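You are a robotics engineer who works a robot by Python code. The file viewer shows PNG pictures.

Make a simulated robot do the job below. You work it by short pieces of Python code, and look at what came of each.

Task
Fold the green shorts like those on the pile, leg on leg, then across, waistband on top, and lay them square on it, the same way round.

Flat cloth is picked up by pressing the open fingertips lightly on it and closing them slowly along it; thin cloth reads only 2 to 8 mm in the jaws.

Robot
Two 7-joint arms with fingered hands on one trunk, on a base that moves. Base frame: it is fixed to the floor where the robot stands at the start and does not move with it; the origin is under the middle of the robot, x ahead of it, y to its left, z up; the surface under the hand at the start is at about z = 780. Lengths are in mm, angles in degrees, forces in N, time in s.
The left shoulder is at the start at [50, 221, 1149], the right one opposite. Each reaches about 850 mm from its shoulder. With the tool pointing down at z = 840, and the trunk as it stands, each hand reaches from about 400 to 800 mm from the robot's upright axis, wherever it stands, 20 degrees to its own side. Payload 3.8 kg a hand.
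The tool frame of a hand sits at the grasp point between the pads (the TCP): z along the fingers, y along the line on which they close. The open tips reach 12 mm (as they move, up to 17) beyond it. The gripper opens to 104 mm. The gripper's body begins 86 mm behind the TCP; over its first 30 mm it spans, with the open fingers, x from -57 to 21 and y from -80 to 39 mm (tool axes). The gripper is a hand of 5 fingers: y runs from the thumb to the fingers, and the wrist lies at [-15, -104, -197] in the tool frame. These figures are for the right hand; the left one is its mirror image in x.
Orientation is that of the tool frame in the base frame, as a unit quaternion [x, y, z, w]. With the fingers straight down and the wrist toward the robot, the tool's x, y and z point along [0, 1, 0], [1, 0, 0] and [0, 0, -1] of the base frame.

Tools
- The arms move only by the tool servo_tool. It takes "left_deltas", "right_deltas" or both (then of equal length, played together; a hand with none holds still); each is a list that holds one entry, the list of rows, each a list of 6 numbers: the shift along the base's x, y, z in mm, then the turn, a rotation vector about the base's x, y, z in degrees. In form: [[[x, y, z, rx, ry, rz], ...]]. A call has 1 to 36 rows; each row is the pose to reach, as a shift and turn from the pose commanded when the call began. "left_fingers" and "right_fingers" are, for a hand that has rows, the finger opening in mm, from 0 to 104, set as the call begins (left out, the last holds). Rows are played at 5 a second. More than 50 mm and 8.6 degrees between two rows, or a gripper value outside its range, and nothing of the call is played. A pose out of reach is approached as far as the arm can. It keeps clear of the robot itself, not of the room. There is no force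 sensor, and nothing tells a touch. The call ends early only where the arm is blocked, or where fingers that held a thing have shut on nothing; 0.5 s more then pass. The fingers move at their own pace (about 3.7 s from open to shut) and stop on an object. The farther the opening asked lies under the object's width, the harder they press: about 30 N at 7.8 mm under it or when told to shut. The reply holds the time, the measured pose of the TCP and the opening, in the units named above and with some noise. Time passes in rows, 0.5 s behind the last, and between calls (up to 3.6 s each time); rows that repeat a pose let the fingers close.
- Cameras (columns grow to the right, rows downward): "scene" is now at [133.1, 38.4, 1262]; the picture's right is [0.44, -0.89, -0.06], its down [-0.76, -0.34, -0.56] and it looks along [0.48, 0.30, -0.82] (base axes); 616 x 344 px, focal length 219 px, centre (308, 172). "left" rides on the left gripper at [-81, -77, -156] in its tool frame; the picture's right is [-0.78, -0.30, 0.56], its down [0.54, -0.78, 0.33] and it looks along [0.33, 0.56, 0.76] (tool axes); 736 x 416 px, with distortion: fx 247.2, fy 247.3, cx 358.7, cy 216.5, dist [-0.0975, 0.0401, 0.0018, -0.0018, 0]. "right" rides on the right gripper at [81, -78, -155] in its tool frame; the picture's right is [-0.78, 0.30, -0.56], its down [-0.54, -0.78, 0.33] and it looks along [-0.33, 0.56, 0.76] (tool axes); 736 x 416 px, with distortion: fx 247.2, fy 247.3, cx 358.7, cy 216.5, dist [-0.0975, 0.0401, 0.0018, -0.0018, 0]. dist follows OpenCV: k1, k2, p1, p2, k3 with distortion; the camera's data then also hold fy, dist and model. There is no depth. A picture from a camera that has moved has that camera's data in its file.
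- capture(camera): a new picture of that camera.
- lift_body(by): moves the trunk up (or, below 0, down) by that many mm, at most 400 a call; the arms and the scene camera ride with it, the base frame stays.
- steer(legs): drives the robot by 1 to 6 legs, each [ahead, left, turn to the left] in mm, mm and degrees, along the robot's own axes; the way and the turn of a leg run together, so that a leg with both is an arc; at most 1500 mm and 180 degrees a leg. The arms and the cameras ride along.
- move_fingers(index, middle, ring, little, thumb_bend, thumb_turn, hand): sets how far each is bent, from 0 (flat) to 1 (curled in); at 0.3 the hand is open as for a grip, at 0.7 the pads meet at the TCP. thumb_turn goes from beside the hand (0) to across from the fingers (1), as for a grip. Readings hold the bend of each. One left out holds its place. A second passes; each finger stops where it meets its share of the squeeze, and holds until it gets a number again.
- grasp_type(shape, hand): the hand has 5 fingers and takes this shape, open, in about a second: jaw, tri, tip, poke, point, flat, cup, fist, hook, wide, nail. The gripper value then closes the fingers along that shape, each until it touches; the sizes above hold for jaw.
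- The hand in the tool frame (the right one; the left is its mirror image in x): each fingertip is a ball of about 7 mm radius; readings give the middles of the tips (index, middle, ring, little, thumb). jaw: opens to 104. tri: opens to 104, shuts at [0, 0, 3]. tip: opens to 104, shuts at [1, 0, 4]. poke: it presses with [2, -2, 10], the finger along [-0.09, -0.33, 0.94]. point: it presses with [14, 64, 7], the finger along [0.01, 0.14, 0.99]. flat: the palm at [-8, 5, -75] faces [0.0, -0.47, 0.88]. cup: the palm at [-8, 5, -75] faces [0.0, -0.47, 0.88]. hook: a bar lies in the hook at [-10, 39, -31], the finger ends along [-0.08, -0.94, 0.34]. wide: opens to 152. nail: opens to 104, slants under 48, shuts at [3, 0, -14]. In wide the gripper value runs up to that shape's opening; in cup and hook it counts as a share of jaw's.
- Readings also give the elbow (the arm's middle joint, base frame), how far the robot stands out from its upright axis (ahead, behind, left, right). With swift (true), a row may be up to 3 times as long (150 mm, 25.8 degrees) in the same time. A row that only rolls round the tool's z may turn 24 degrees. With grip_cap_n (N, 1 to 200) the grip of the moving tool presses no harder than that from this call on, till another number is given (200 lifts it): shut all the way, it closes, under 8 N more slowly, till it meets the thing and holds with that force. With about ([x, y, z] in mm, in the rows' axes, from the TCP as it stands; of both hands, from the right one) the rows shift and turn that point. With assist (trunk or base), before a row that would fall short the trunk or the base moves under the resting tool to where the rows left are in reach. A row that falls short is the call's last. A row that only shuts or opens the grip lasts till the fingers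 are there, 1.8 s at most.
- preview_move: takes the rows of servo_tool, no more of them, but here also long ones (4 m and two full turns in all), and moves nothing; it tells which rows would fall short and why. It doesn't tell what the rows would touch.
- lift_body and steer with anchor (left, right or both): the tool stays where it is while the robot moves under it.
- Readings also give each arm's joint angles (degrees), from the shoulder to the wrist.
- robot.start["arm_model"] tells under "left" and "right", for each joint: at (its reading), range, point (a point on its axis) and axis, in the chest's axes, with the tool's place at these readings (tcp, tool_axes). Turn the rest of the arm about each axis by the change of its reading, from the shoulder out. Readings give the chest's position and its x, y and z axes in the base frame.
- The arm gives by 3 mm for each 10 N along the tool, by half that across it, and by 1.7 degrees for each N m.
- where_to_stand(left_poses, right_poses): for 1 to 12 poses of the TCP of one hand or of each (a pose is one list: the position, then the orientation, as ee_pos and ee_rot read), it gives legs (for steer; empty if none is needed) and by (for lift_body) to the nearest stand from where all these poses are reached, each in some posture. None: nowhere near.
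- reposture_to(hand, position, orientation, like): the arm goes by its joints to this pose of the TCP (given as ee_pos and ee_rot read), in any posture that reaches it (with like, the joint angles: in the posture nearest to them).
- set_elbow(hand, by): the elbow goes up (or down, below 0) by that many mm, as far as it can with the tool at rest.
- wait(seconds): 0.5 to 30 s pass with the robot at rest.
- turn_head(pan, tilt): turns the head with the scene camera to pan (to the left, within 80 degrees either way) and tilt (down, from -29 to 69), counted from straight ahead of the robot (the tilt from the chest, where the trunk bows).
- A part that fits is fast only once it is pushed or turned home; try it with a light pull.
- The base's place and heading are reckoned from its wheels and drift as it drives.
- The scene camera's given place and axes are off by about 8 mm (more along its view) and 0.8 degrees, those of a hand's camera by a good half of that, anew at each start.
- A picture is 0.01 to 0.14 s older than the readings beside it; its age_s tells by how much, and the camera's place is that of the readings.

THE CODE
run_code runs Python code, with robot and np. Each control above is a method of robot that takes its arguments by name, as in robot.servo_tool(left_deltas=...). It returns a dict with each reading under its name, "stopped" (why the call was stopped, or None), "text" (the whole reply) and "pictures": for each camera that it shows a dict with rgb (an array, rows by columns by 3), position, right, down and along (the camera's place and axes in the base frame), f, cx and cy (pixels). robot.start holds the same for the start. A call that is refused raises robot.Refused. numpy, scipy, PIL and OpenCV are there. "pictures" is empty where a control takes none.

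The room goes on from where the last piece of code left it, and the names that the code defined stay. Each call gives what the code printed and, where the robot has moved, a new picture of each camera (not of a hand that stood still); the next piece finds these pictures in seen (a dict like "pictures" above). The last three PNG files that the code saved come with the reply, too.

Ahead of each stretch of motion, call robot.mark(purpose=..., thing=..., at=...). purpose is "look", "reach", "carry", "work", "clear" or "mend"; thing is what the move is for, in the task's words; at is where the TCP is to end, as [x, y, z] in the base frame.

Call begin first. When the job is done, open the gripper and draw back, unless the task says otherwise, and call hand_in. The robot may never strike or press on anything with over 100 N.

Request:
begin()

```text
The code runs in /workdir/runs/start0.
t: 0.0
left_ee_pos: [424.3, 390.2, 1069.7]
left_ee_rot: [0.705, 0.709, 0.0, -0.002]
left_grip_width: 103.8
left_shape: jaw
left_bend: [0.3, 0.3, 0.3, 0.3, 0.3, 0.97]
left_fingertips: [[-6.2, 57.6, 3.0], [10.9, 59.2, 4.8], [28.1, 59.7, -0.4], [43.3, 56.9, -18.4], [-0.6, -59.8, 2.2]]
left_joint angles: [20.1, 63.2, 25.2, 123.4, 68.1, -101.5, 19.8]
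left_elbow: [101.1, 487.0, 1036.0]
right_ee_pos: [596.5, 11.7, 1100.5]
right_ee_rot: [0.705, 0.71, 0.0, 0.0]
right_grip_width: 103.8
right_shape: jaw
right_bend: [0.3, 0.3, 0.3, 0.3, 0.3, 0.97]
right_fingertips: [[5.8, 58.7, 2.6], [-11.9, 59.0, 4.0], [-27.1, 59.7, 1.1], [-43.6, 56.8, -19.0], [0.3, -58.5, 1.9]]
right_joint angles: [103.2, 15.4, -71.7, 79.7, -121.6, 92.1, -121.7]
right_elbow: [337.0, -271.2, 1184.1]
trunk travel left (down, up): [-226.0, 230.0]
robot x, y, heading: [-2.3, 0.6, -0.2]
stands out: [670.0, 320.0, 560.0, 350.0]
chest position: [10.6, 0.4, 1153.9]
chest axes: [[0.9902, 0.0, -0.1394], [0.0, 1.0, -0.0001], [0.1394, 0.0001, 0.9902]]
head pan, tilt: [26.7, 48.5]
at 0 s; pictures: scene, right, left
```

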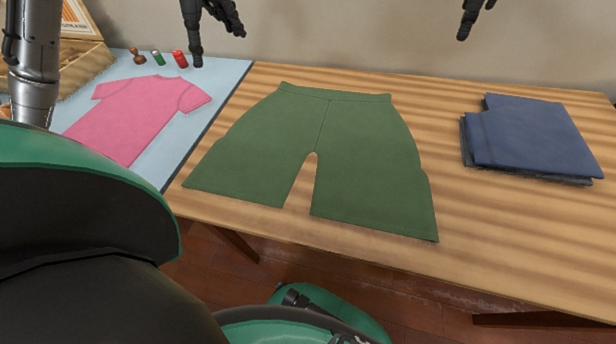

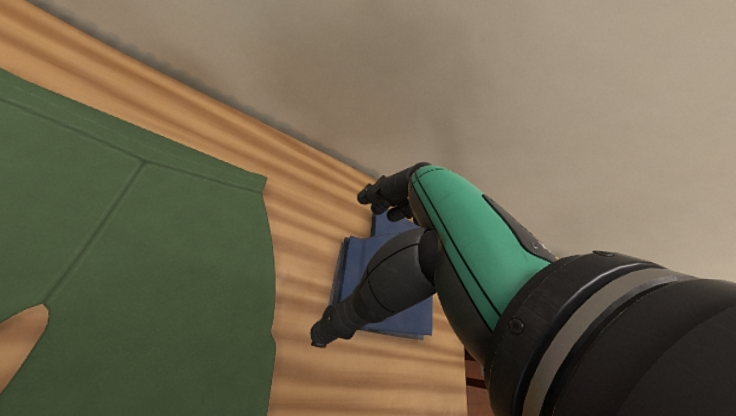

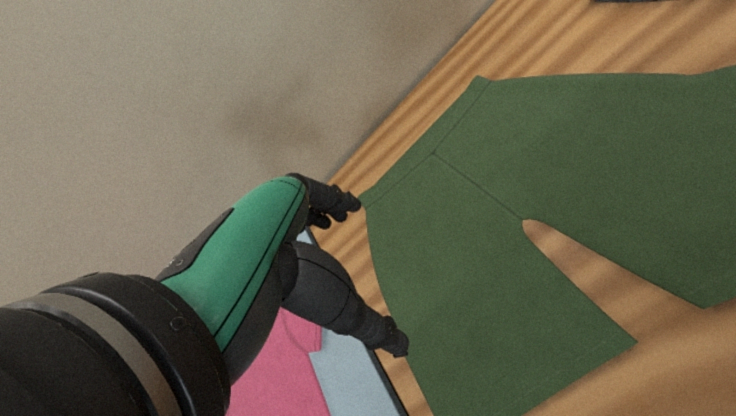

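```python
import numpy as np, cv2, json
from PIL import Image
S=robot.start
print(S.keys())
for k,p in S['pictures'].items():
    print(k,{a:(b if a!='rgb' else b.shape) for a,b in p.items()})
print(S['arm_model'])
def save(p,name,s=3,crop=None):
    im=p['rgb']
    if crop: im=im[crop[1]:crop[3],crop[0]:crop[2]]
    Image.fromarray(cv2.resize(im,None,fx=s,fy=s,interpolation=cv2.INTER_CUBIC)).save(name)
save(S['pictures']['scene'],'s0.png',3)
save(S['pictures']['scene'],'s0c.png',7,(440,70,616,210))
save(S['pictures']['right'],'r0c.png',6,(300,180,480,360))
```

```text
dict_keys(['stopped', 'text', 't', 'left_ee_pos', 'left_ee_rot', 'left_grip_width', 'left_shape', 'left_bend', 'left_fingertips', 'left_joint angles', 'left_elbow', 'right_ee_pos', 'right_ee_rot', 'right_grip_width', 'right_shape', 'right_bend', 'right_fingertips', 'right_joint angles', 'right_elbow', 'trunk travel left (down, up)', 'robot x, y, heading', 'stands out', 'chest position', 'chest axes', 'head pan, tilt', 'pictures', 'arm_model'])
scene {'position': array([ 133.1,   38.4, 1262. ]), 'right': array([ 0.4443, -0.8937, -0.0624]), 'down': array([-0.7553, -0.3362, -0.5625]), 'along': array([ 0.4818,  0.2971, -0.8244]), 'f': 218.6, 'cx': 308.0, 'cy': 172.0, 'age_s': 0.049, 'rgb': (344, 616, 3)}
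right {'position': array([ 519. ,   92.4, 1255.3]), 'right': array([ 0.3022, -0.7733,  0.5575]), 'down': array([-0.7729, -0.5411, -0.3314]), 'along': array([ 0.5579, -0.3307, -0.7611]), 'f': 247.2, 'cx': 358.7, 'cy': 216.5, 'fy': 247.3, 'dist': array([-0.0975,  0.0401,  0.0018, -0.0018,  0.    ]), 'model': 'radial', 'age_s': 0.045, 'rgb': (416, 736, 3)}
left {'position': array([ 347.9,  307.4, 1225. ]), 'right': array([-0.2948, -0.7759, -0.5576]), 'down': array([-0.7811,  0.5319, -0.3272]), 'along': array([ 0.5505,  0.3391, -0.7629]), 'f': 247.2, 'cx': 358.7, 'cy': 216.5, 'fy': 247.3, 'dist': array([-0.0975,  0.0401,  0.0018, -0.0018,  0.    ]), 'model': 'radial', 'age_s': 0.037, 'rgb': (416, 736, 3)}
{'left': {'at': [20.08, 63.18, 25.22, 123.43, 68.12, -101.53, 19.78], 'range': [[-66.0, 170.0], [-23.0, 147.0], [-147.0, 147.0], [2.0, 144.0], [-164.0, 164.0], [-115.0, 115.0], [-172.0, 172.0]], 'point': [[39.7, 152.0, 0.2], [39.7, 221.0, 0.3], [53.3, 299.2, -36.9], [106.2, 487.3, -103.7], [175.8, 477.7, -20.3], [290.5, 403.8, 156.1], [329.3, 404.1, 117.1]], 'axis': [[0.0, -1.0, -0.0001], [0.9391, 0.0, 0.3436], [-0.155, -0.8925, 0.4237], [0.6775, -0.4081, -0.6119], [-0.5146, 0.3313, -0.7908], [-0.2351, -0.9415, -0.2415], [-0.705, -0.0058, 0.7092]], 'slides': [False, False, False, False, False, False, False], 'tcp': [421.0, 390.0, -25.1], 'tool_axes': [[-0.0052, 1.0, 0.0031], [0.9907, 0.0047, 0.1362], [0.1362, 0.0037, -0.9907]]}, 'right': {'at': [103.18, 15.36, -71.69, 79.67, -121.57, 92.12, -121.72], 'range': [[-66.0, 170.0], [-23.0, 147.0], [-147.0, 147.0], [2.0, 144.0], [-164.0, 164.0], [-115.0, 115.0], [-172.0, 172.0]], 'point': [[39.7, -152.2, 0.2], [39.7, -221.2, 0.2], [121.9, -244.4, 19.5], [319.0, -271.5, 75.2], [380.9, -194.6, 121.4], [456.5, -4.3, 209.9], [495.4, -4.1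, 171.1]], 'axis': [[0.0, -1.0, -0.0001], [0.2282, 0.0001, -0.9736], [0.9388, -0.265, 0.2201], [-0.2977, -0.3031, 0.9053], [0.3387, 0.853, 0.397], [-0.6046, 0.5207, -0.6028], [0.7079, 0.0042, -0.7063]], 'slides': [False, False, False, False, False, False, False], 'tcp': [587.4, 11.4, 29.2], 'tool_axes': [[-0.0072, 1.0, -0.0013], [0.9901, 0.0073, 0.1403], [0.1403, -0.0003, -0.9901]]}}
at 0 s; pictures: s0.png, s0c.png, r0c.png
```

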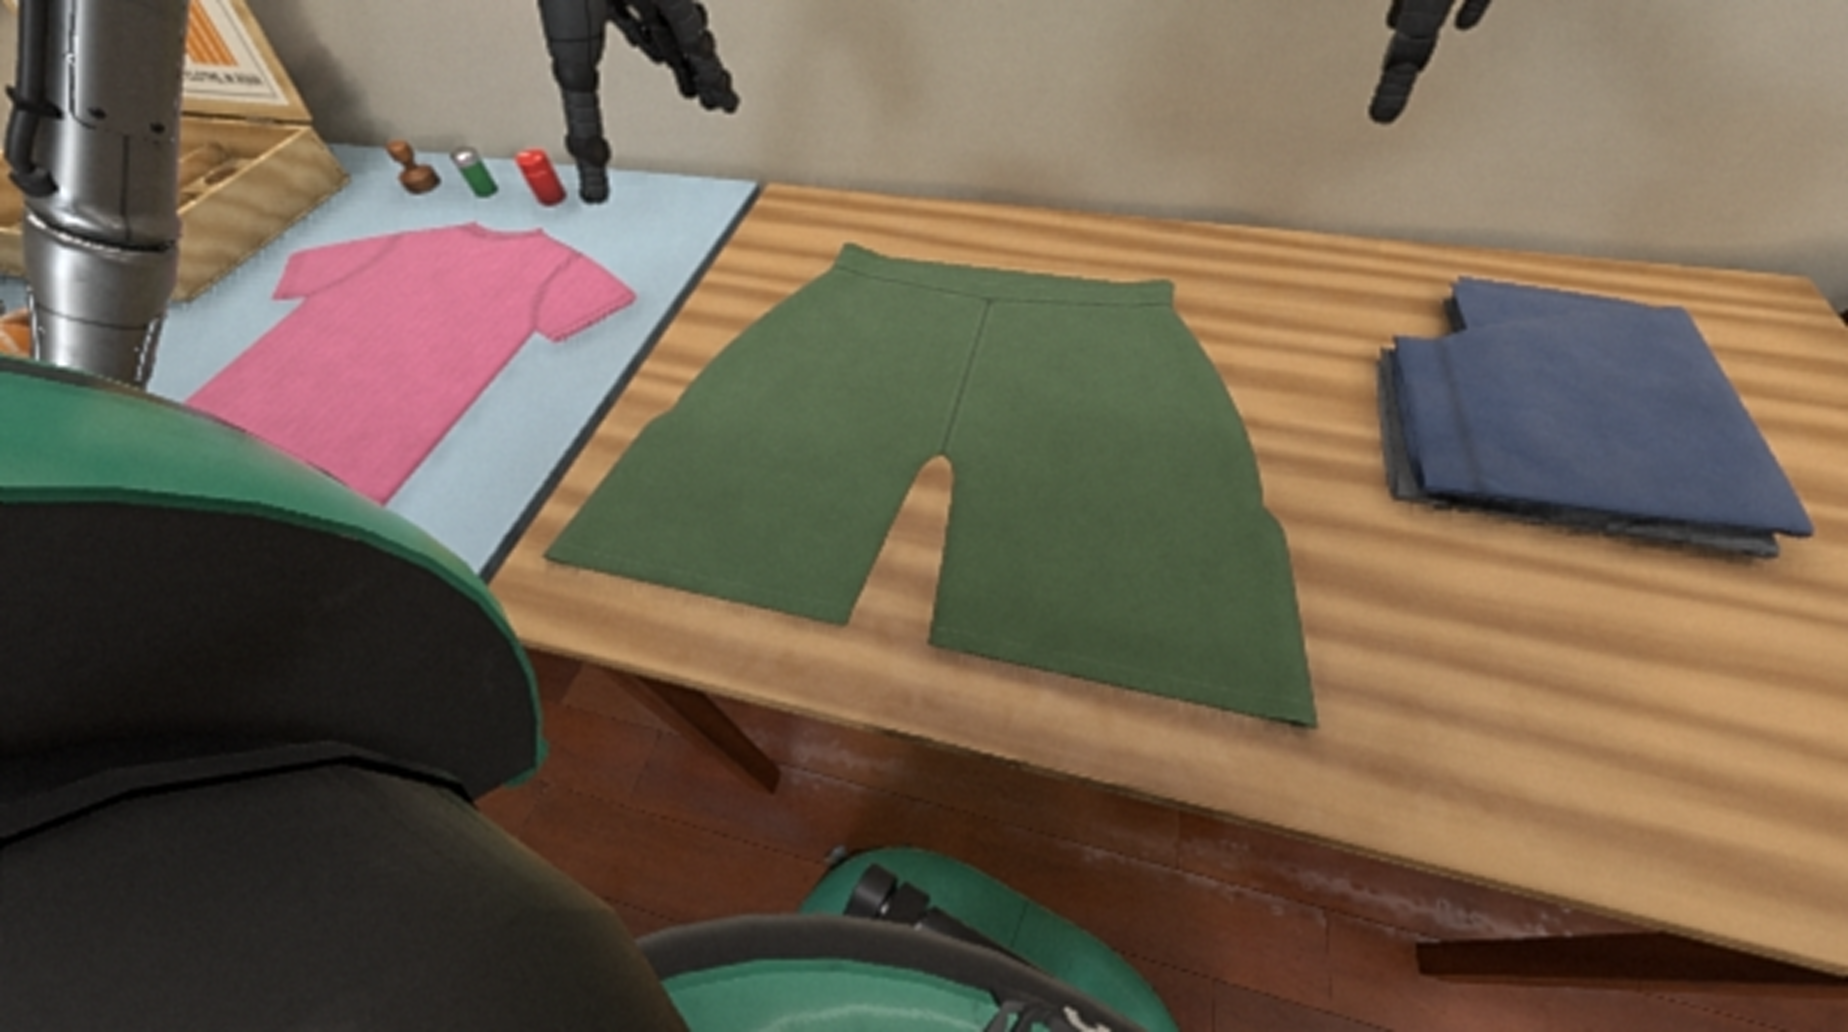

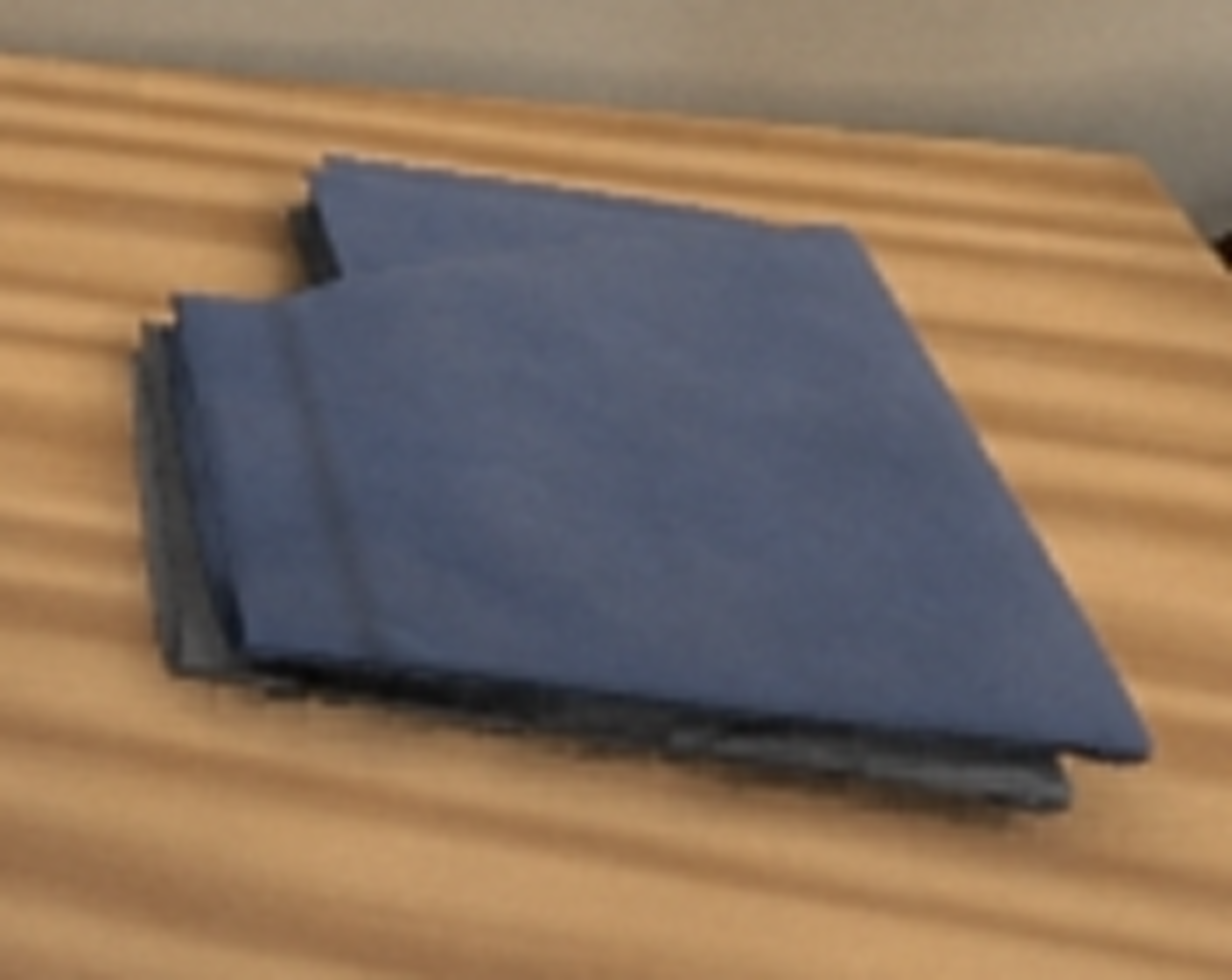

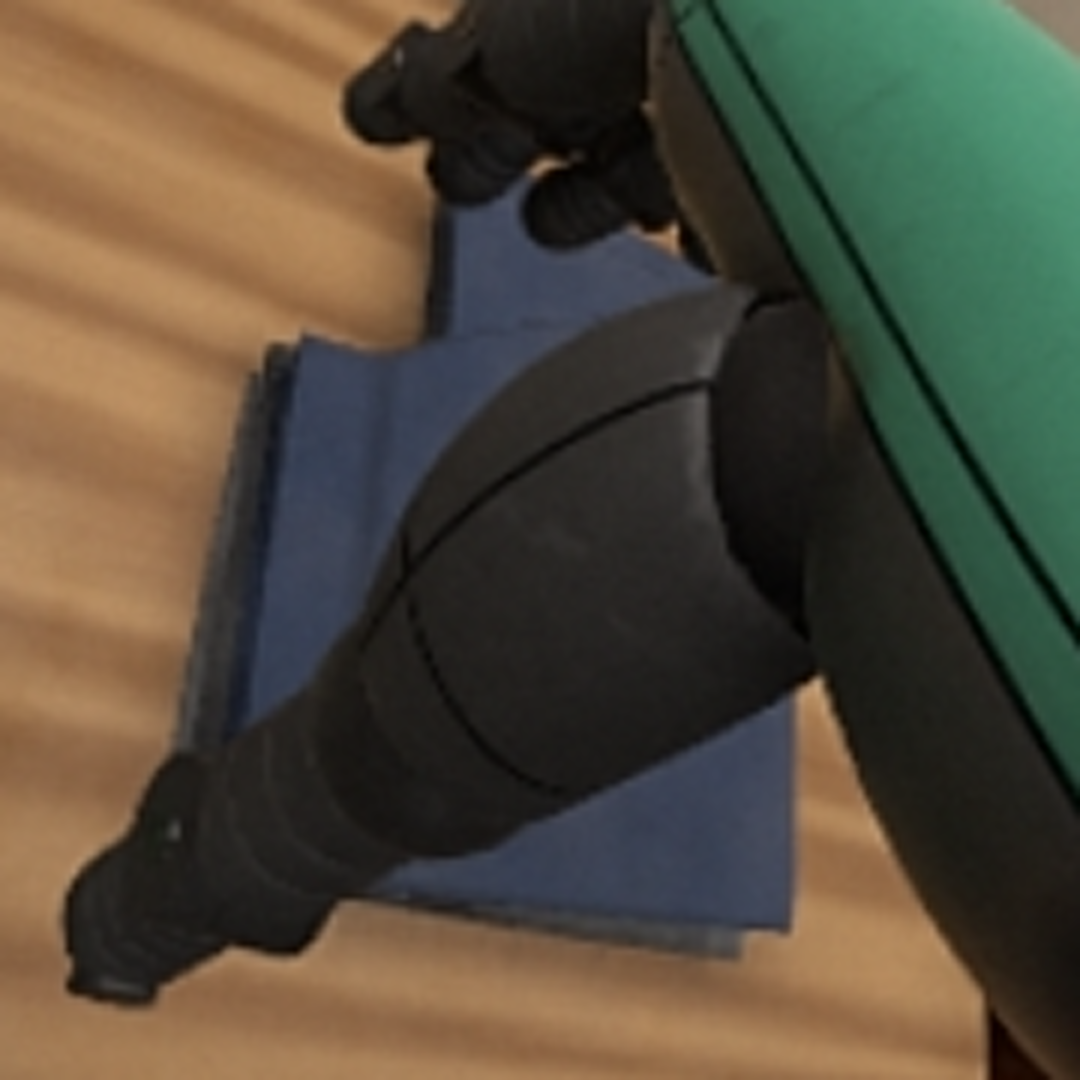

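```python
def ray(p,u,v):
    if 'dist' in p:
        K=np.array([[p['f'],0,p['cx']],[0,p['fy'],p['cy']],[0,0,1]])
        q=cv2.undistortPoints(np.array([[[u,v]]],float),K,np.array(p['dist']))[0,0]
    else: q=[(u-p['cx'])/p['f'],(v-p['cy'])/p['f']]
    d=q[0]*np.array(p['right'])+q[1]*np.array(p['down'])+np.array(p['along'])
    return d/np.linalg.norm(d)
def onz(p,u,v,z=780):
    d=ray(p,u,v); o=np.array(p['position']); return o+d*(z-o[2])/d[2]
def proj(p,P):
    P=np.asarray(P,float); Q=P-np.array(p['position'])
    x=Q@np.array(p['right']);y=Q@np.array(p['down']);z=Q@np.array(p['along'])
    zz=np.where(z>1,z,np.nan)
    x=x/zz;y=y/zz
    if 'dist' in p:
        k1,k2,p1,p2,k3=p['dist']; r2=x*x+y*y
        f=1+k1*r2+k2*r2*r2
        xd=x*f+2*p1*x*y+p2*(r2+2*x*x); yd=y*f+p1*(r2+2*y*y)+2*p2*x*y
        return np.stack([xd*p['f']+p['cx'],yd*p['fy']+p['cy']],-1)
    return np.stack([x*p['f']+p['cx'],y*p['f']+p['cy']],-1)
def ortho(p,z=780,xr=(150,950),yr=(-600,700),s=1.2,grid=True,name=None,step=100):
    xs=np.arange(xr[1],xr[0],-1/s); ys=np.arange(yr[1],yr[0],-1/s)
    X,Y=np.meshgrid(xs,ys,indexing='ij')
    uv=np.nan_to_num(proj(p,np.stack([X,Y,np.full_like(X,z)],-1)),nan=-10).astype(np.float32)
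    im=cv2.remap(p['rgb'],uv[...,0],uv[...,1],cv2.INTER_CUBIC)
    im=np.ascontiguousarray(im)
    if grid:
        ov=im.copy()
        for x in range(int(np.ceil(xr[0]/step)*step),xr[1],step):
            r=int((xr[1]-x)*s); cv2.line(ov,(0,r),(im.shape[1],r),(255,255,255),1); cv2.putText(im,str(x),(2,r-2),0,0.5,(255,255,0),1);cv2.putText(ov,str(x),(2,r-2),0,0.5,(255,255,0),1)
        for y in range(int(np.ceil(yr[0]/step)*step),yr[1],step):
            c=int((yr[1]-y)*s); cv2.line(ov,(c,0),(c,im.shape[0]),(255,255,255),1); cv2.putText(im,str(y),(c+2,14),0,0.5,(255,255,0),1);cv2.putText(ov,str(y),(c+2,14),0,0.5,(255,255,0),1)
        im=cv2.addWeighted(im,0.65,ov,0.35,0)
    if name: Image.fromarray(im).save(name)
    return im
for k in ['scene','left','right']:
    ortho(S['pictures'][k],name=f'o_{k}.png',xr=(50,1000),yr=(-600,800),s=1.1)
```

```text
at 0 s; pictures: o_scene.png, o_left.png, o_right.png
```

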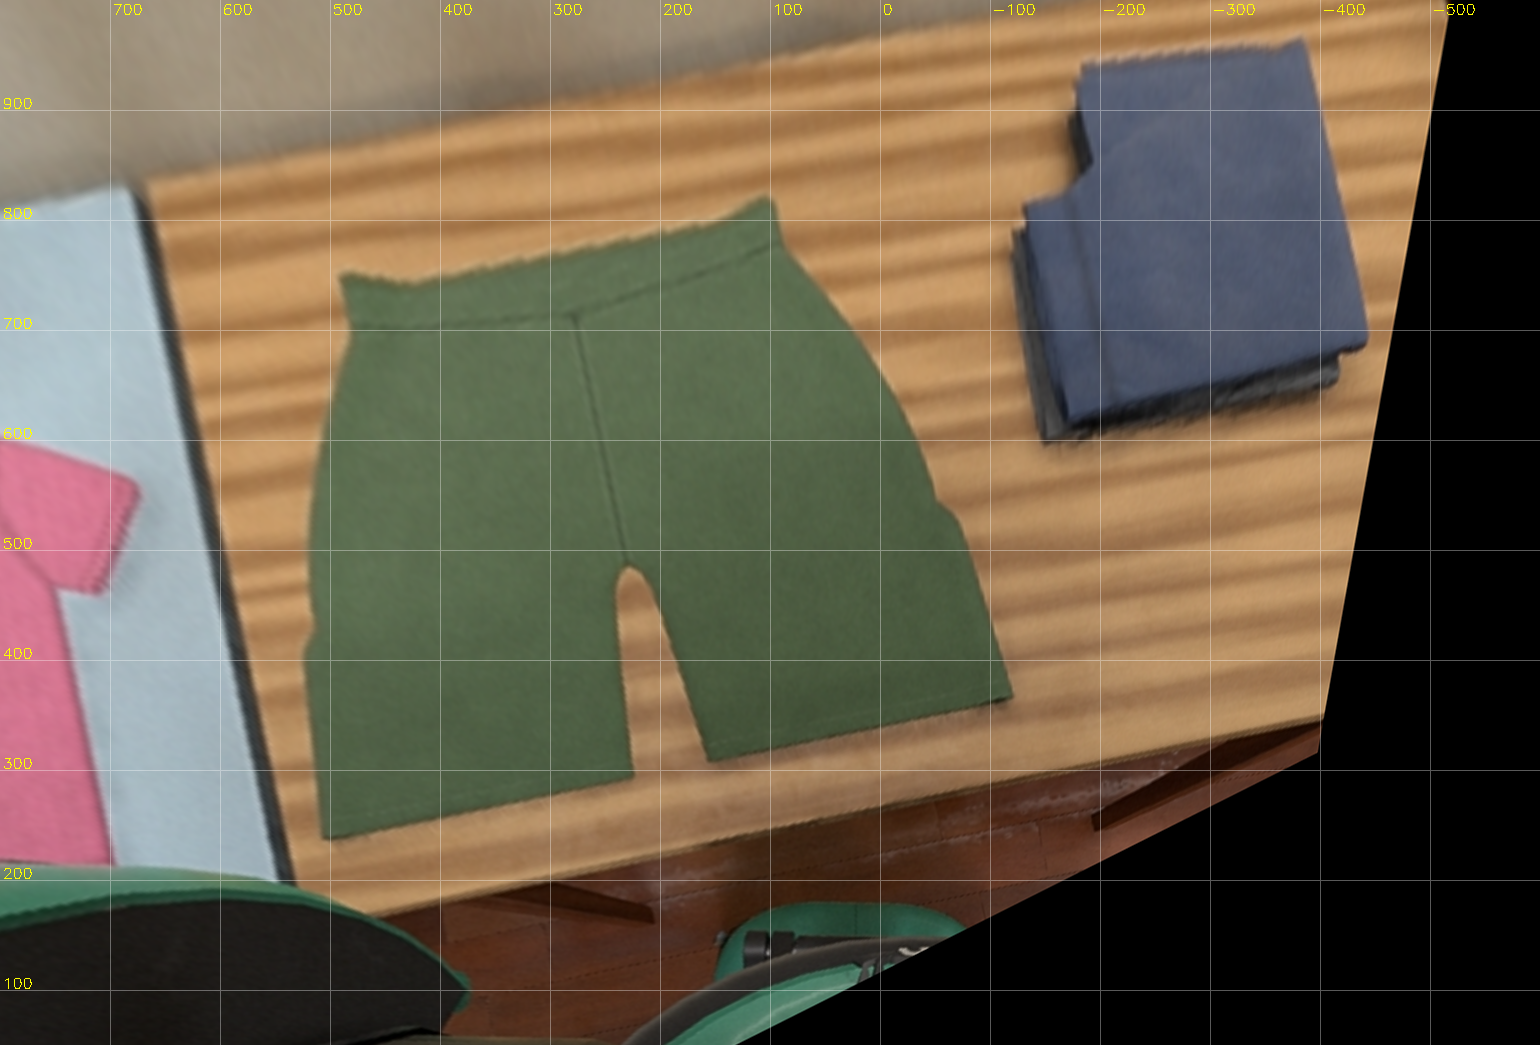

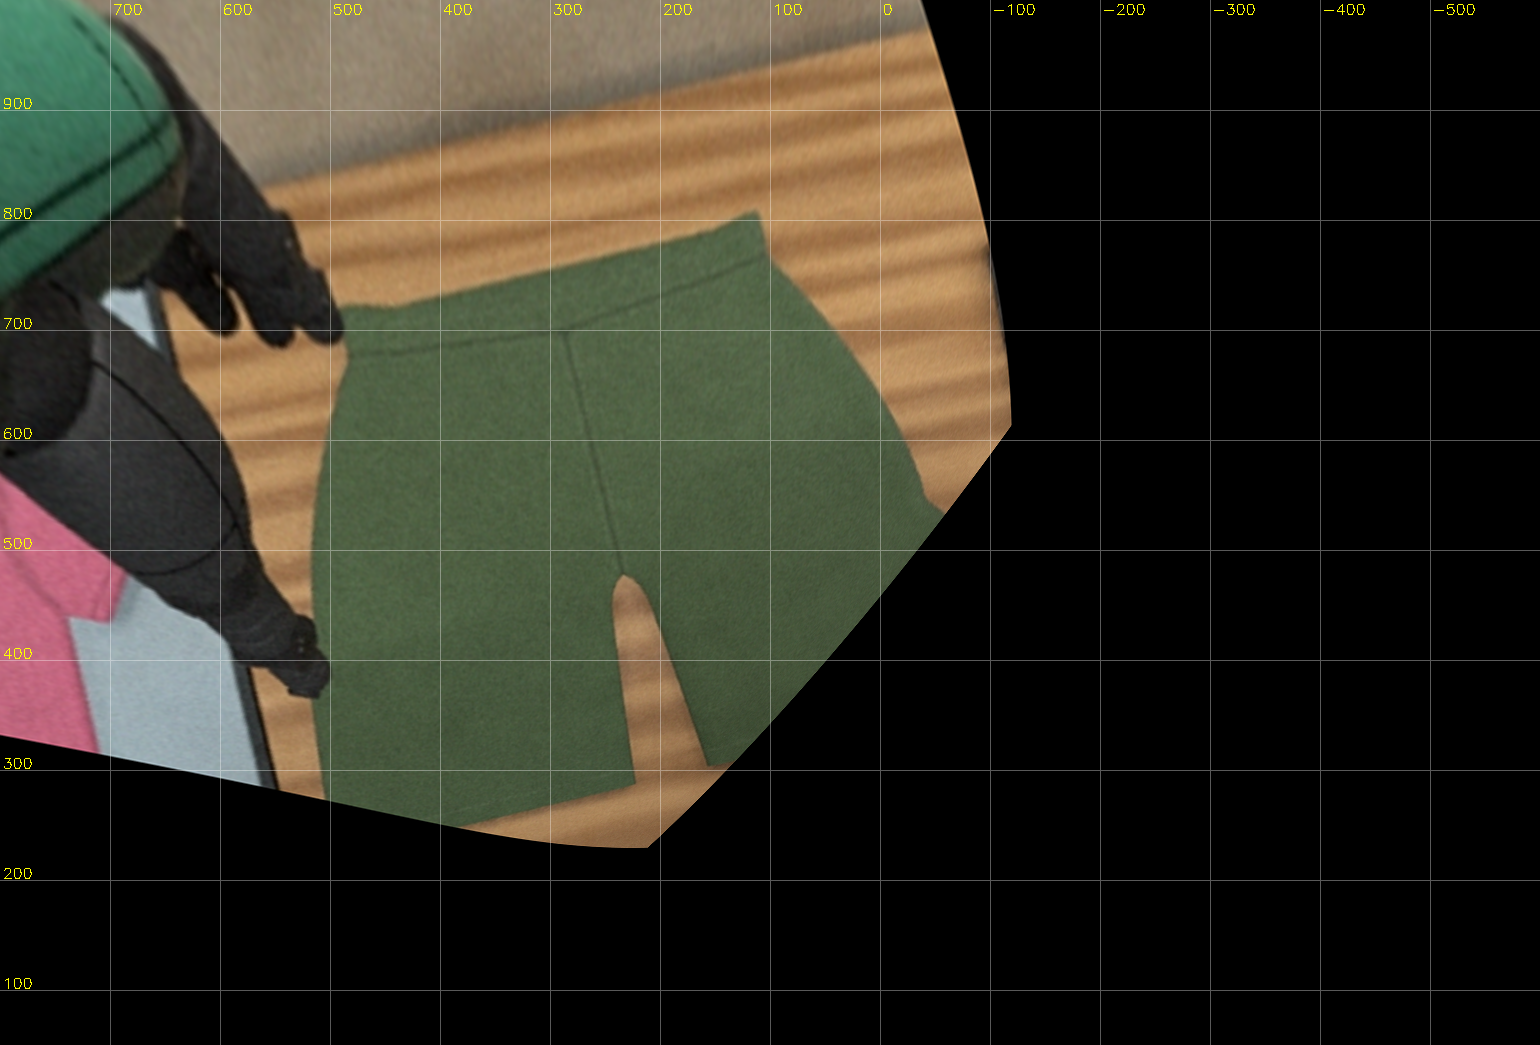

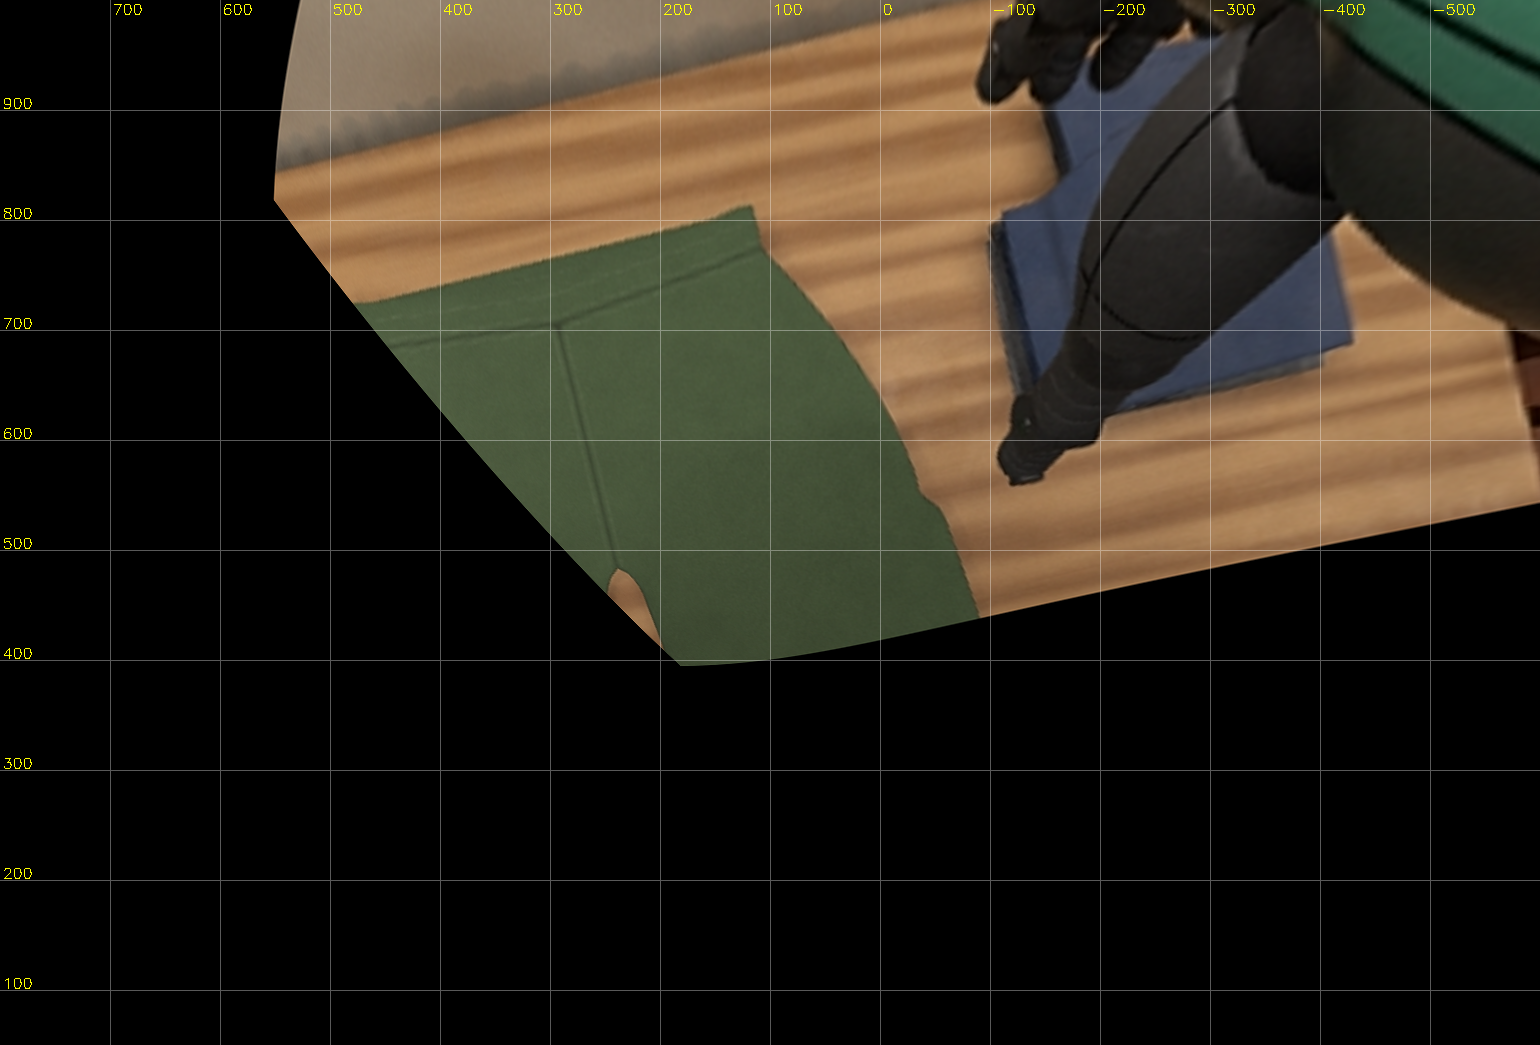

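```python
def avgcap(cam,n=4):
    ims=[]
    for i in range(n):
        r=robot.capture(camera=cam); p=r['pictures'][cam]; ims.append(p['rgb'].astype(float))
    p=dict(p); p['rgb']=np.clip(np.mean(ims,0),0,255).astype(np.uint8); return p,r
P0={}
for c in ['scene','left','right']:
    P0[c],r=avgcap(c,4)
print(r['text'])
def gam(p,g=0.7):
    q=dict(p); q['rgb']=(255*(p['rgb']/255.)**g).astype(np.uint8); return q
a=ortho(gam(P0['scene']),z=800,xr=(540,1000),yr=(-480,-60),s=2.0,step=50)
b=ortho(gam(P0['right']),z=800,xr=(540,1000),yr=(-480,-60),s=2.0,step=50)
Image.fromarray(np.hstack([a,b])).save('pile.png')
save(P0['left'],'l0.png',2.4); save(P0['right'],'r0.png',2.4)
```

```text
taken
at 0 s; pictures: pile.png, l0.png, r0.png
```

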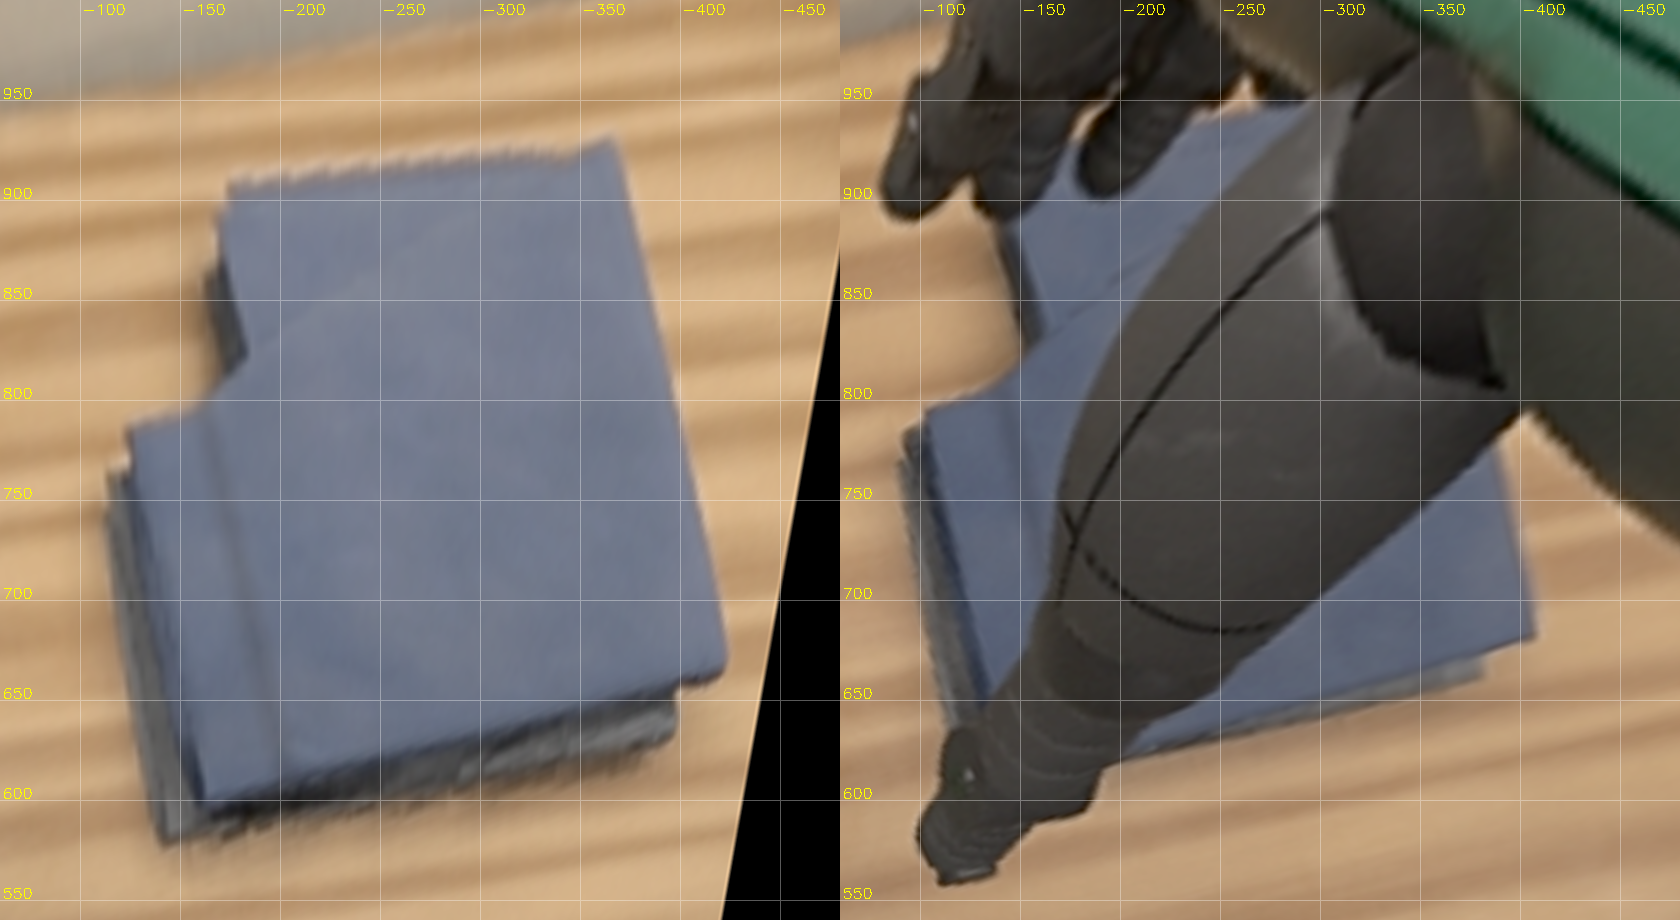

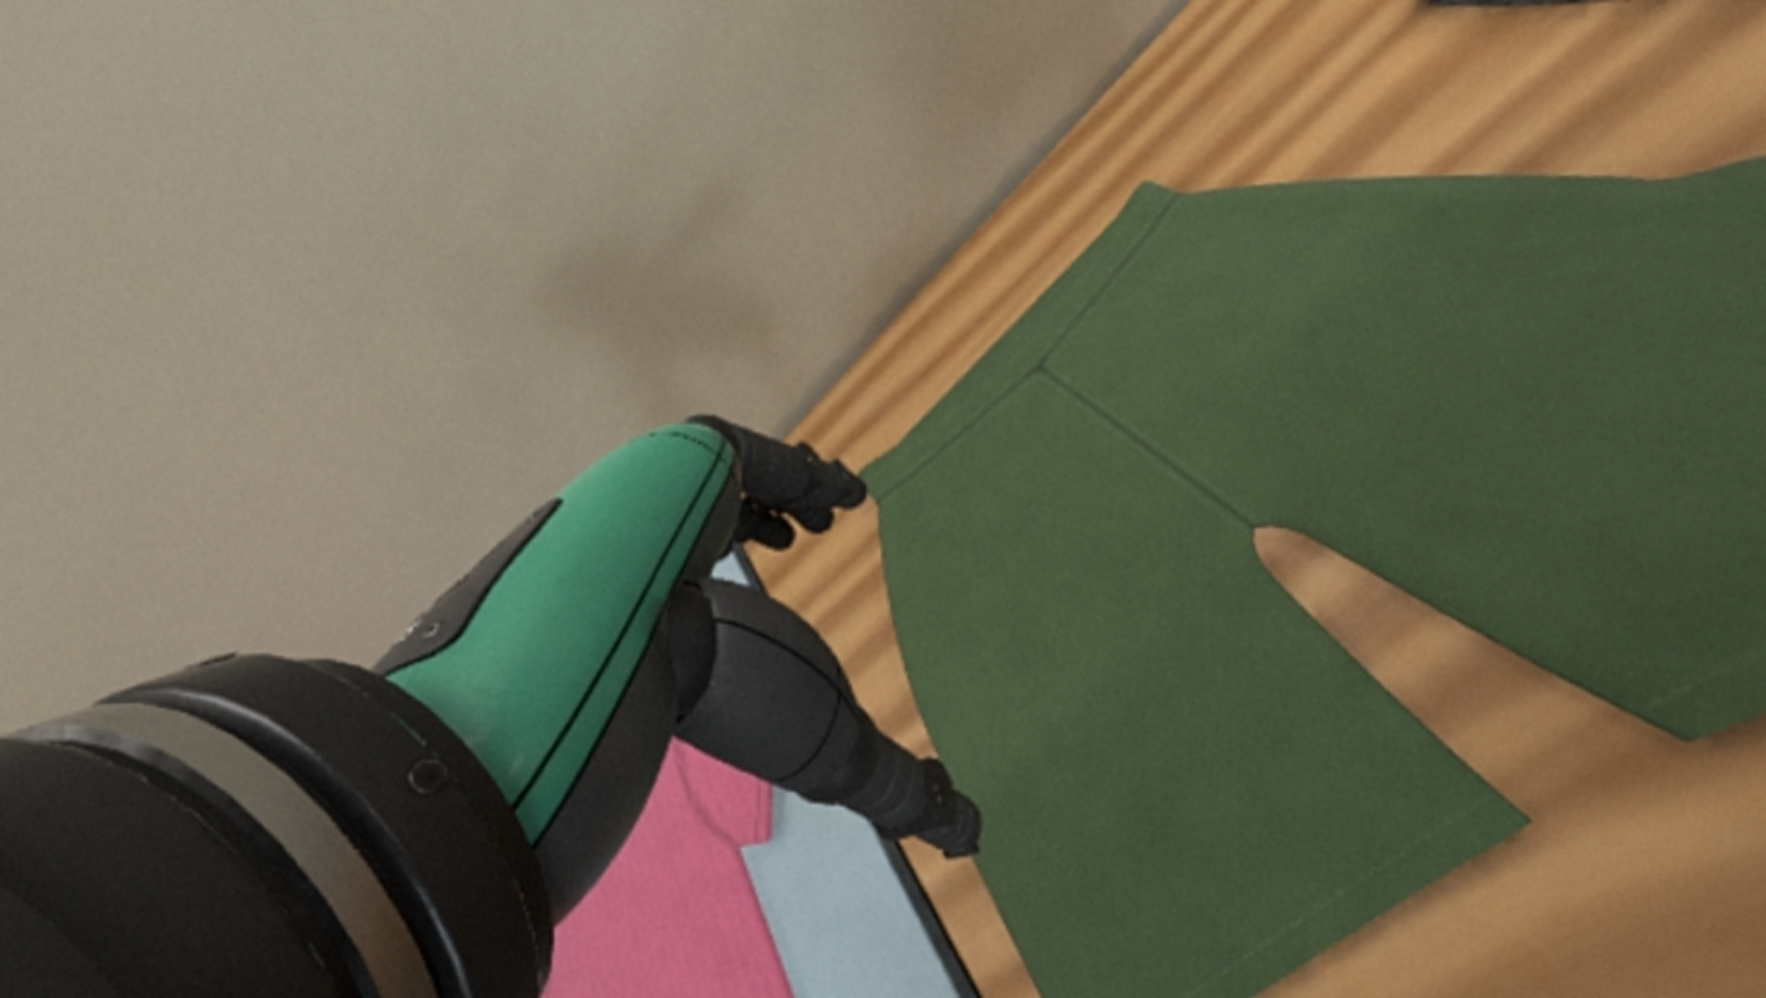

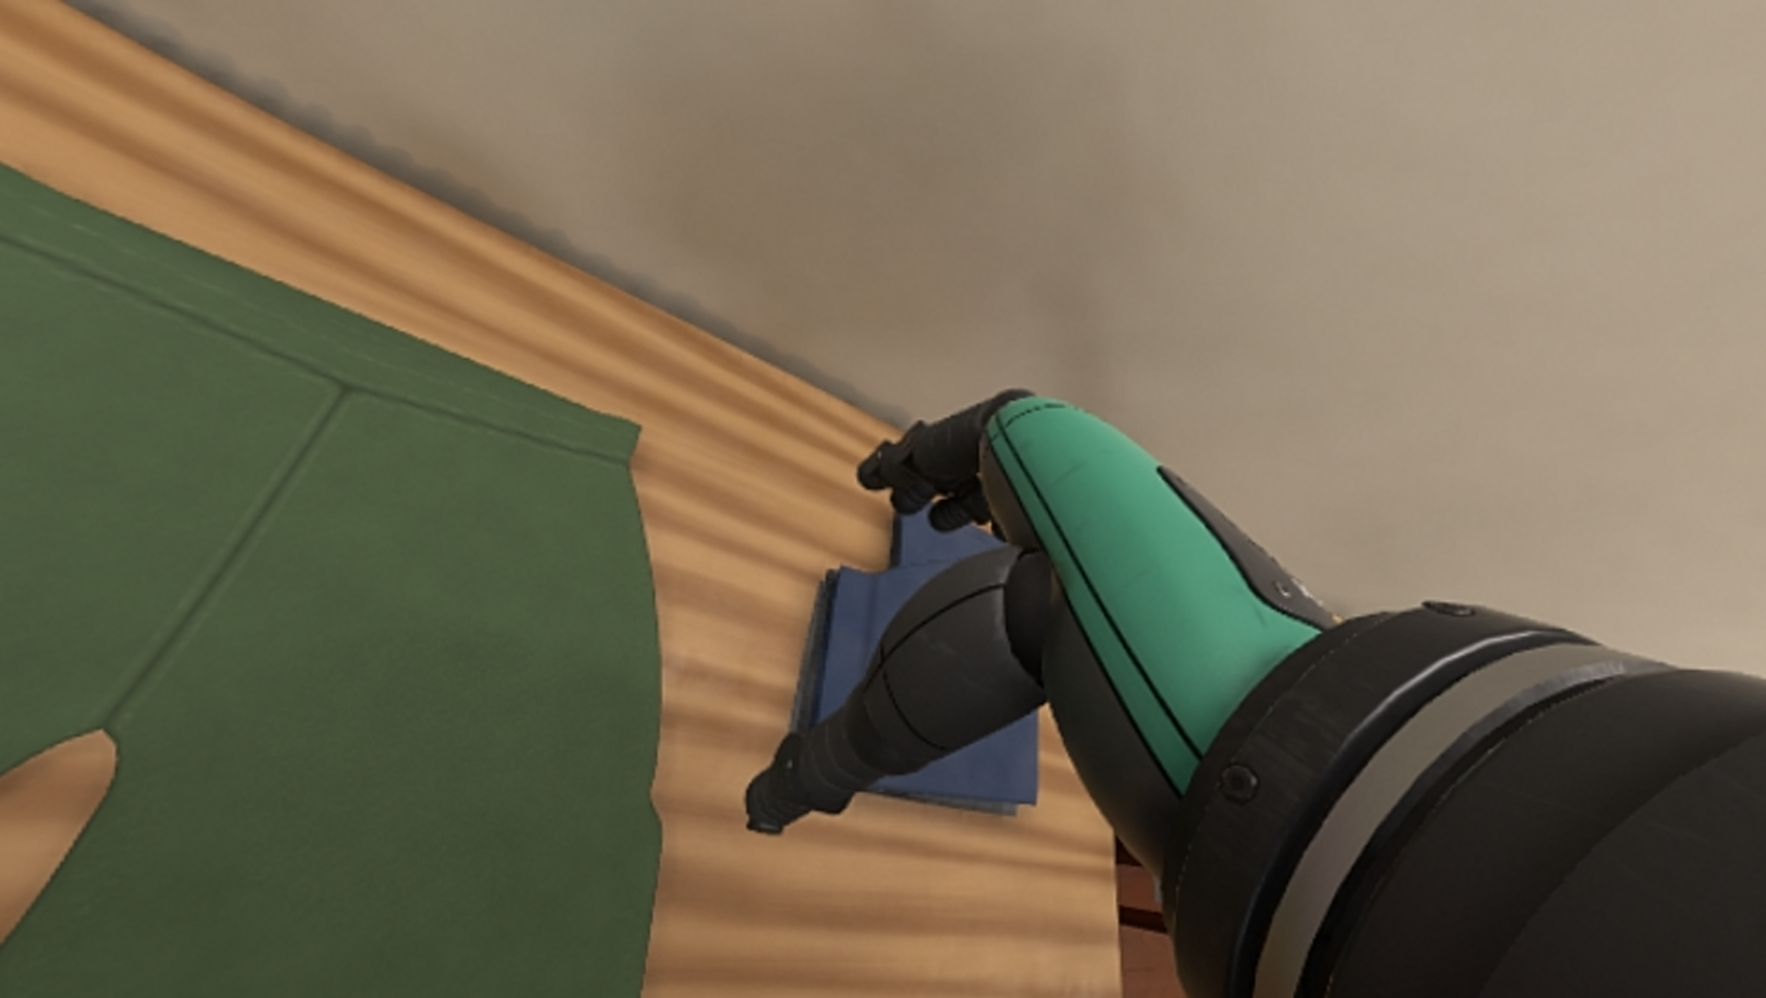

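```python
from scipy.optimize import least_squares
from scipy.spatial.transform import Rotation as Rot
obs={'left':(2.4,{'RWt':(1142,181),'RWb':(1178,192),'T':(1041,366),'C':(1257,527),'LIH':(1530,821),'RIH':(1688,740),'RN':(1660,179),'LWb':(876,500)}),
'right':(2.4,{'RWt':(641,427),'RWb':(630,462),'T':(346,390),'C':(104,729),'RN':(652,795)}),
'scene':(3,{'RWt':(1172,282),'RWb':(1173,306),'T':(990,299),'C':(943,454),'LIH':(846,624),'RIH':(929,643),'ROH':(1316,726),'LOH':(545,556),'LWt':(847,242),'LWb':(834,267),'RN':(1262,503),'LN':(675,408)})}
names=list(obs['scene'][1])
def adj(p,d):
    q=dict(p); R=Rot.from_rotvec(np.radians(d[3:6])).as_matrix()
    q['position']=np.array(p['position'])+d[:3]
    for k in ['right','down','along']: q[k]=R@np.array(p[k])
    return q
cams=['scene','left','right']; sig={'scene':(6,0.6),'left':(3.5,0.4),'right':(3.5,0.4)}
def res(x):
    r=[];z=x[0];pts=x[19:].reshape(-1,2)
    for i,c in enumerate(cams):
        d=x[1+6*i:7+6*i]; q=adj(P0[c],d); s,o=obs[c]
        r+=list(d[:3]/sig[c][0])+list(d[3:]/sig[c][1])
        for n,uv in o.items():
            r+=list((proj(q,np.r_[pts[names.index(n)],z])-((np.array(uv)+.5)/s-.5))/0.6)
    return np.array(r)
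x0=np.r_[782,np.zeros(18),np.concatenate([onz(P0['scene'],*(np.array(obs['scene'][1][n])/3))[:2] for n in names])]
sol=least_squares(res,x0); x=sol.x
np.set_printoptions(precision=1,suppress=True,linewidth=160)
cov=np.linalg.inv(sol.jac.T@sol.jac)
print('z',x[0],np.sqrt(cov[0,0]),'cost',sol.cost)
for i,c in enumerate(cams): print(c,np.round(x[1+6*i:7+6*i],2).tolist())
G={n:x[19:].reshape(-1,2)[i] for i,n in enumerate(names)}
for n in names: print(n,G[n])
for a,b in [('RWt','LWt'),('ROH','LOH'),('RN','LN'),('C','T')]:
    d=G[b]-G[a]; print(a,b,np.linalg.norm(d),np.degrees(np.arctan2(d[1],d[0])))
DC={c:x[1+6*i:7+6*i] for i,c in enumerate(cams)}
```

```text
z 777.7962808294368 7.653666109198054 cost 8.664929283137212
scene [1.34, 1.8, -1.2, -0.52, 0.25, 1.37]
left [1.49, 2.22, 1.08, -0.05, 0.02, -0.24]
right [-1.95, -2.83, -0.67, -0.24, 0.12, -0.16]
RWt [811.5 111.7]
RWb [774.3 100.8]
T [700.8 287.2]
C [480.6 233.2]
LIH [288.5 224.5]
RIH [304.6 157. ]
ROH [ 371.1 -117.8]
LOH [225.7 501. ]
LWt [732.7 496.5]
LWb [683.5 484.6]
RN [550.6 -42.7]
LN [416.8 511.2]
RWt LWt 392.7721029027799 101.5832148869368
ROH LOH 635.6187811697346 103.22182821926053
RN LN 569.7521466416181 103.5795701251456
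C T 226.75162021168285 13.777355941765316
at 0 s; pictures: none, as the robot has not moved
```

```python
TH=np.radians(13.4); U=np.array([np.cos(TH),np.sin(TH),0]); V=np.array([-np.sin(TH),np.cos(TH),0]); Z=np.array([0,0,1.]); C0=np.array([480.6,233.2,0])
def W(u,v,z): return C0+u*U+v*V+z*Z
def UV(P):
    P=np.asarray(P,float); d=P[...,:2]-C0[:2]; return np.stack([d@U[:2],d@V[:2]],-1)
for n in names: print(n,UV(G[n]))
R0=np.array([[0,1,0],[1,0,0],[0,0,-1.]])
def ori(yaw=0,lean_v=0,lean_u=0):
    # yaw: tool y from +u toward +v ; lean_v: hand body leans toward +v ; lean_u: toward +u
    R=Rot.from_rotvec(Z*(TH+np.radians(yaw)))*Rot.from_matrix(R0)
    return Rot.from_rotvec(V*np.radians(lean_u))*Rot.from_rotvec(-U*np.radians(lean_v))*R
def pose(p,R): return [float(a) for a in np.r_[p,R.as_quat()]]
def wts(L=None,R=None):
    kw={}
    if L: kw['left_poses']=L
    if R: kw['right_poses']=R
    r=robot.where_to_stand(**kw); return r['text']
def arc(u,v0,ya,le0,le1,n=5):
    out=[]
    for t in np.linspace(0,1,n):
        out.append(pose(W(u,v0*np.cos(np.pi*t),792+0.65*abs(v0)*np.sin(np.pi*t)),ori(ya,le0+(le1-le0)*t)))
    return out
print('A2 L=H R=W',wts(arc(-150,295,0,0,-35),arc(255,180,0,0,-35)))
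print('A2 L=W R=H',wts(arc(255,180,0,0,-35),arc(-150,295,0,0,-35)))
print('A1 L=H R=W',wts(arc(-160,285,-90,0,-60),arc(265,165,90,0,-35)))
print('A1 L=W R=H',wts(arc(265,165,-90,0,-60),arc(-160,285,90,0,-35)))
print('far only',wts(None,[pose(W(350,-300,792),ori(0))]))
print('far only',wts(None,[pose(W(450,-300,792),ori(0))]))
print(S['text'])
```

```text
RWt [ 293.8 -194.8]
RWb [ 255.  -196.9]
T [226.7   1.4]
C [ 0. -0.]
LIH [-188.9   36.1]
RIH [-188.9  -33.4]
ROH [-187.9 -316.1]
LOH [-185.9  319.6]
LWt [306.2 197.7]
LWb [255.7 197.5]
RN [   4.1 -284.6]
LN [  2.3 285.2]
A2 L=H R=W legs: None
by: None
A2 L=W R=H legs: None
by: None
A1 L=H R=W legs: None
by: None
A1 L=W R=H legs: None
by: None
far only legs: [[150.0, 150.0, 0.0], [0.0, 0.0, 15.0]]
by: -100.0
far only legs: [[150.0, -75.0, 0.0], [0.0, 0.0, 60.0]]
by: -100.0
t: 0.0
left_ee_pos: [424.3, 390.2, 1069.7]
left_ee_rot: [0.705, 0.709, 0.0, -0.002]
left_grip_width: 103.8
left_shape: jaw
left_bend: [0.3, 0.3, 0.3, 0.3, 0.3, 0.97]
left_fingertips: [[-6.2, 57.6, 3.0], [10.9, 59.2, 4.8], [28.1, 59.7, -0.4], [43.3, 56.9, -18.4], [-0.6, -59.8, 2.2]]
left_joint angles: [20.1, 63.2, 25.2, 123.4, 68.1, -101.5, 19.8]
left_elbow: [101.1, 487.0, 1036.0]
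right_ee_pos: [596.5, 11.7, 1100.5]
right_ee_rot: [0.705, 0.71, 0.0, 0.0]
right_grip_width: 103.8
right_shape: jaw
right_bend: [0.3, 0.3, 0.3, 0.3, 0.3, 0.97]
right_fingertips: [[5.8, 58.7, 2.6], [-11.9, 59.0, 4.0], [-27.1, 59.7, 1.1], [-43.6, 56.8, -19.0], [0.3, -58.5, 1.9]]
right_joint angles: [103.2, 15.4, -71.7, 79.7, -121.6, 92.1, -121.7]
right_elbow: [337.0, -271.2, 1184.1]
trunk travel left (down, up): [-226.0, 230.0]
robot x, y, heading: [-2.3, 0.6, -0.2]
stands out: [670.0, 320.0, 560.0, 350.0]
chest position: [10.6, 0.4, 1153.9]
chest axes: [[0.9902, 0.0, -0.1394], [0.0, 1.0, -0.0001], [0.1394, 0.0001, 0.9902]]
head pan, tilt: [26.7, 48.5]
at 0 s; pictures: scene
```

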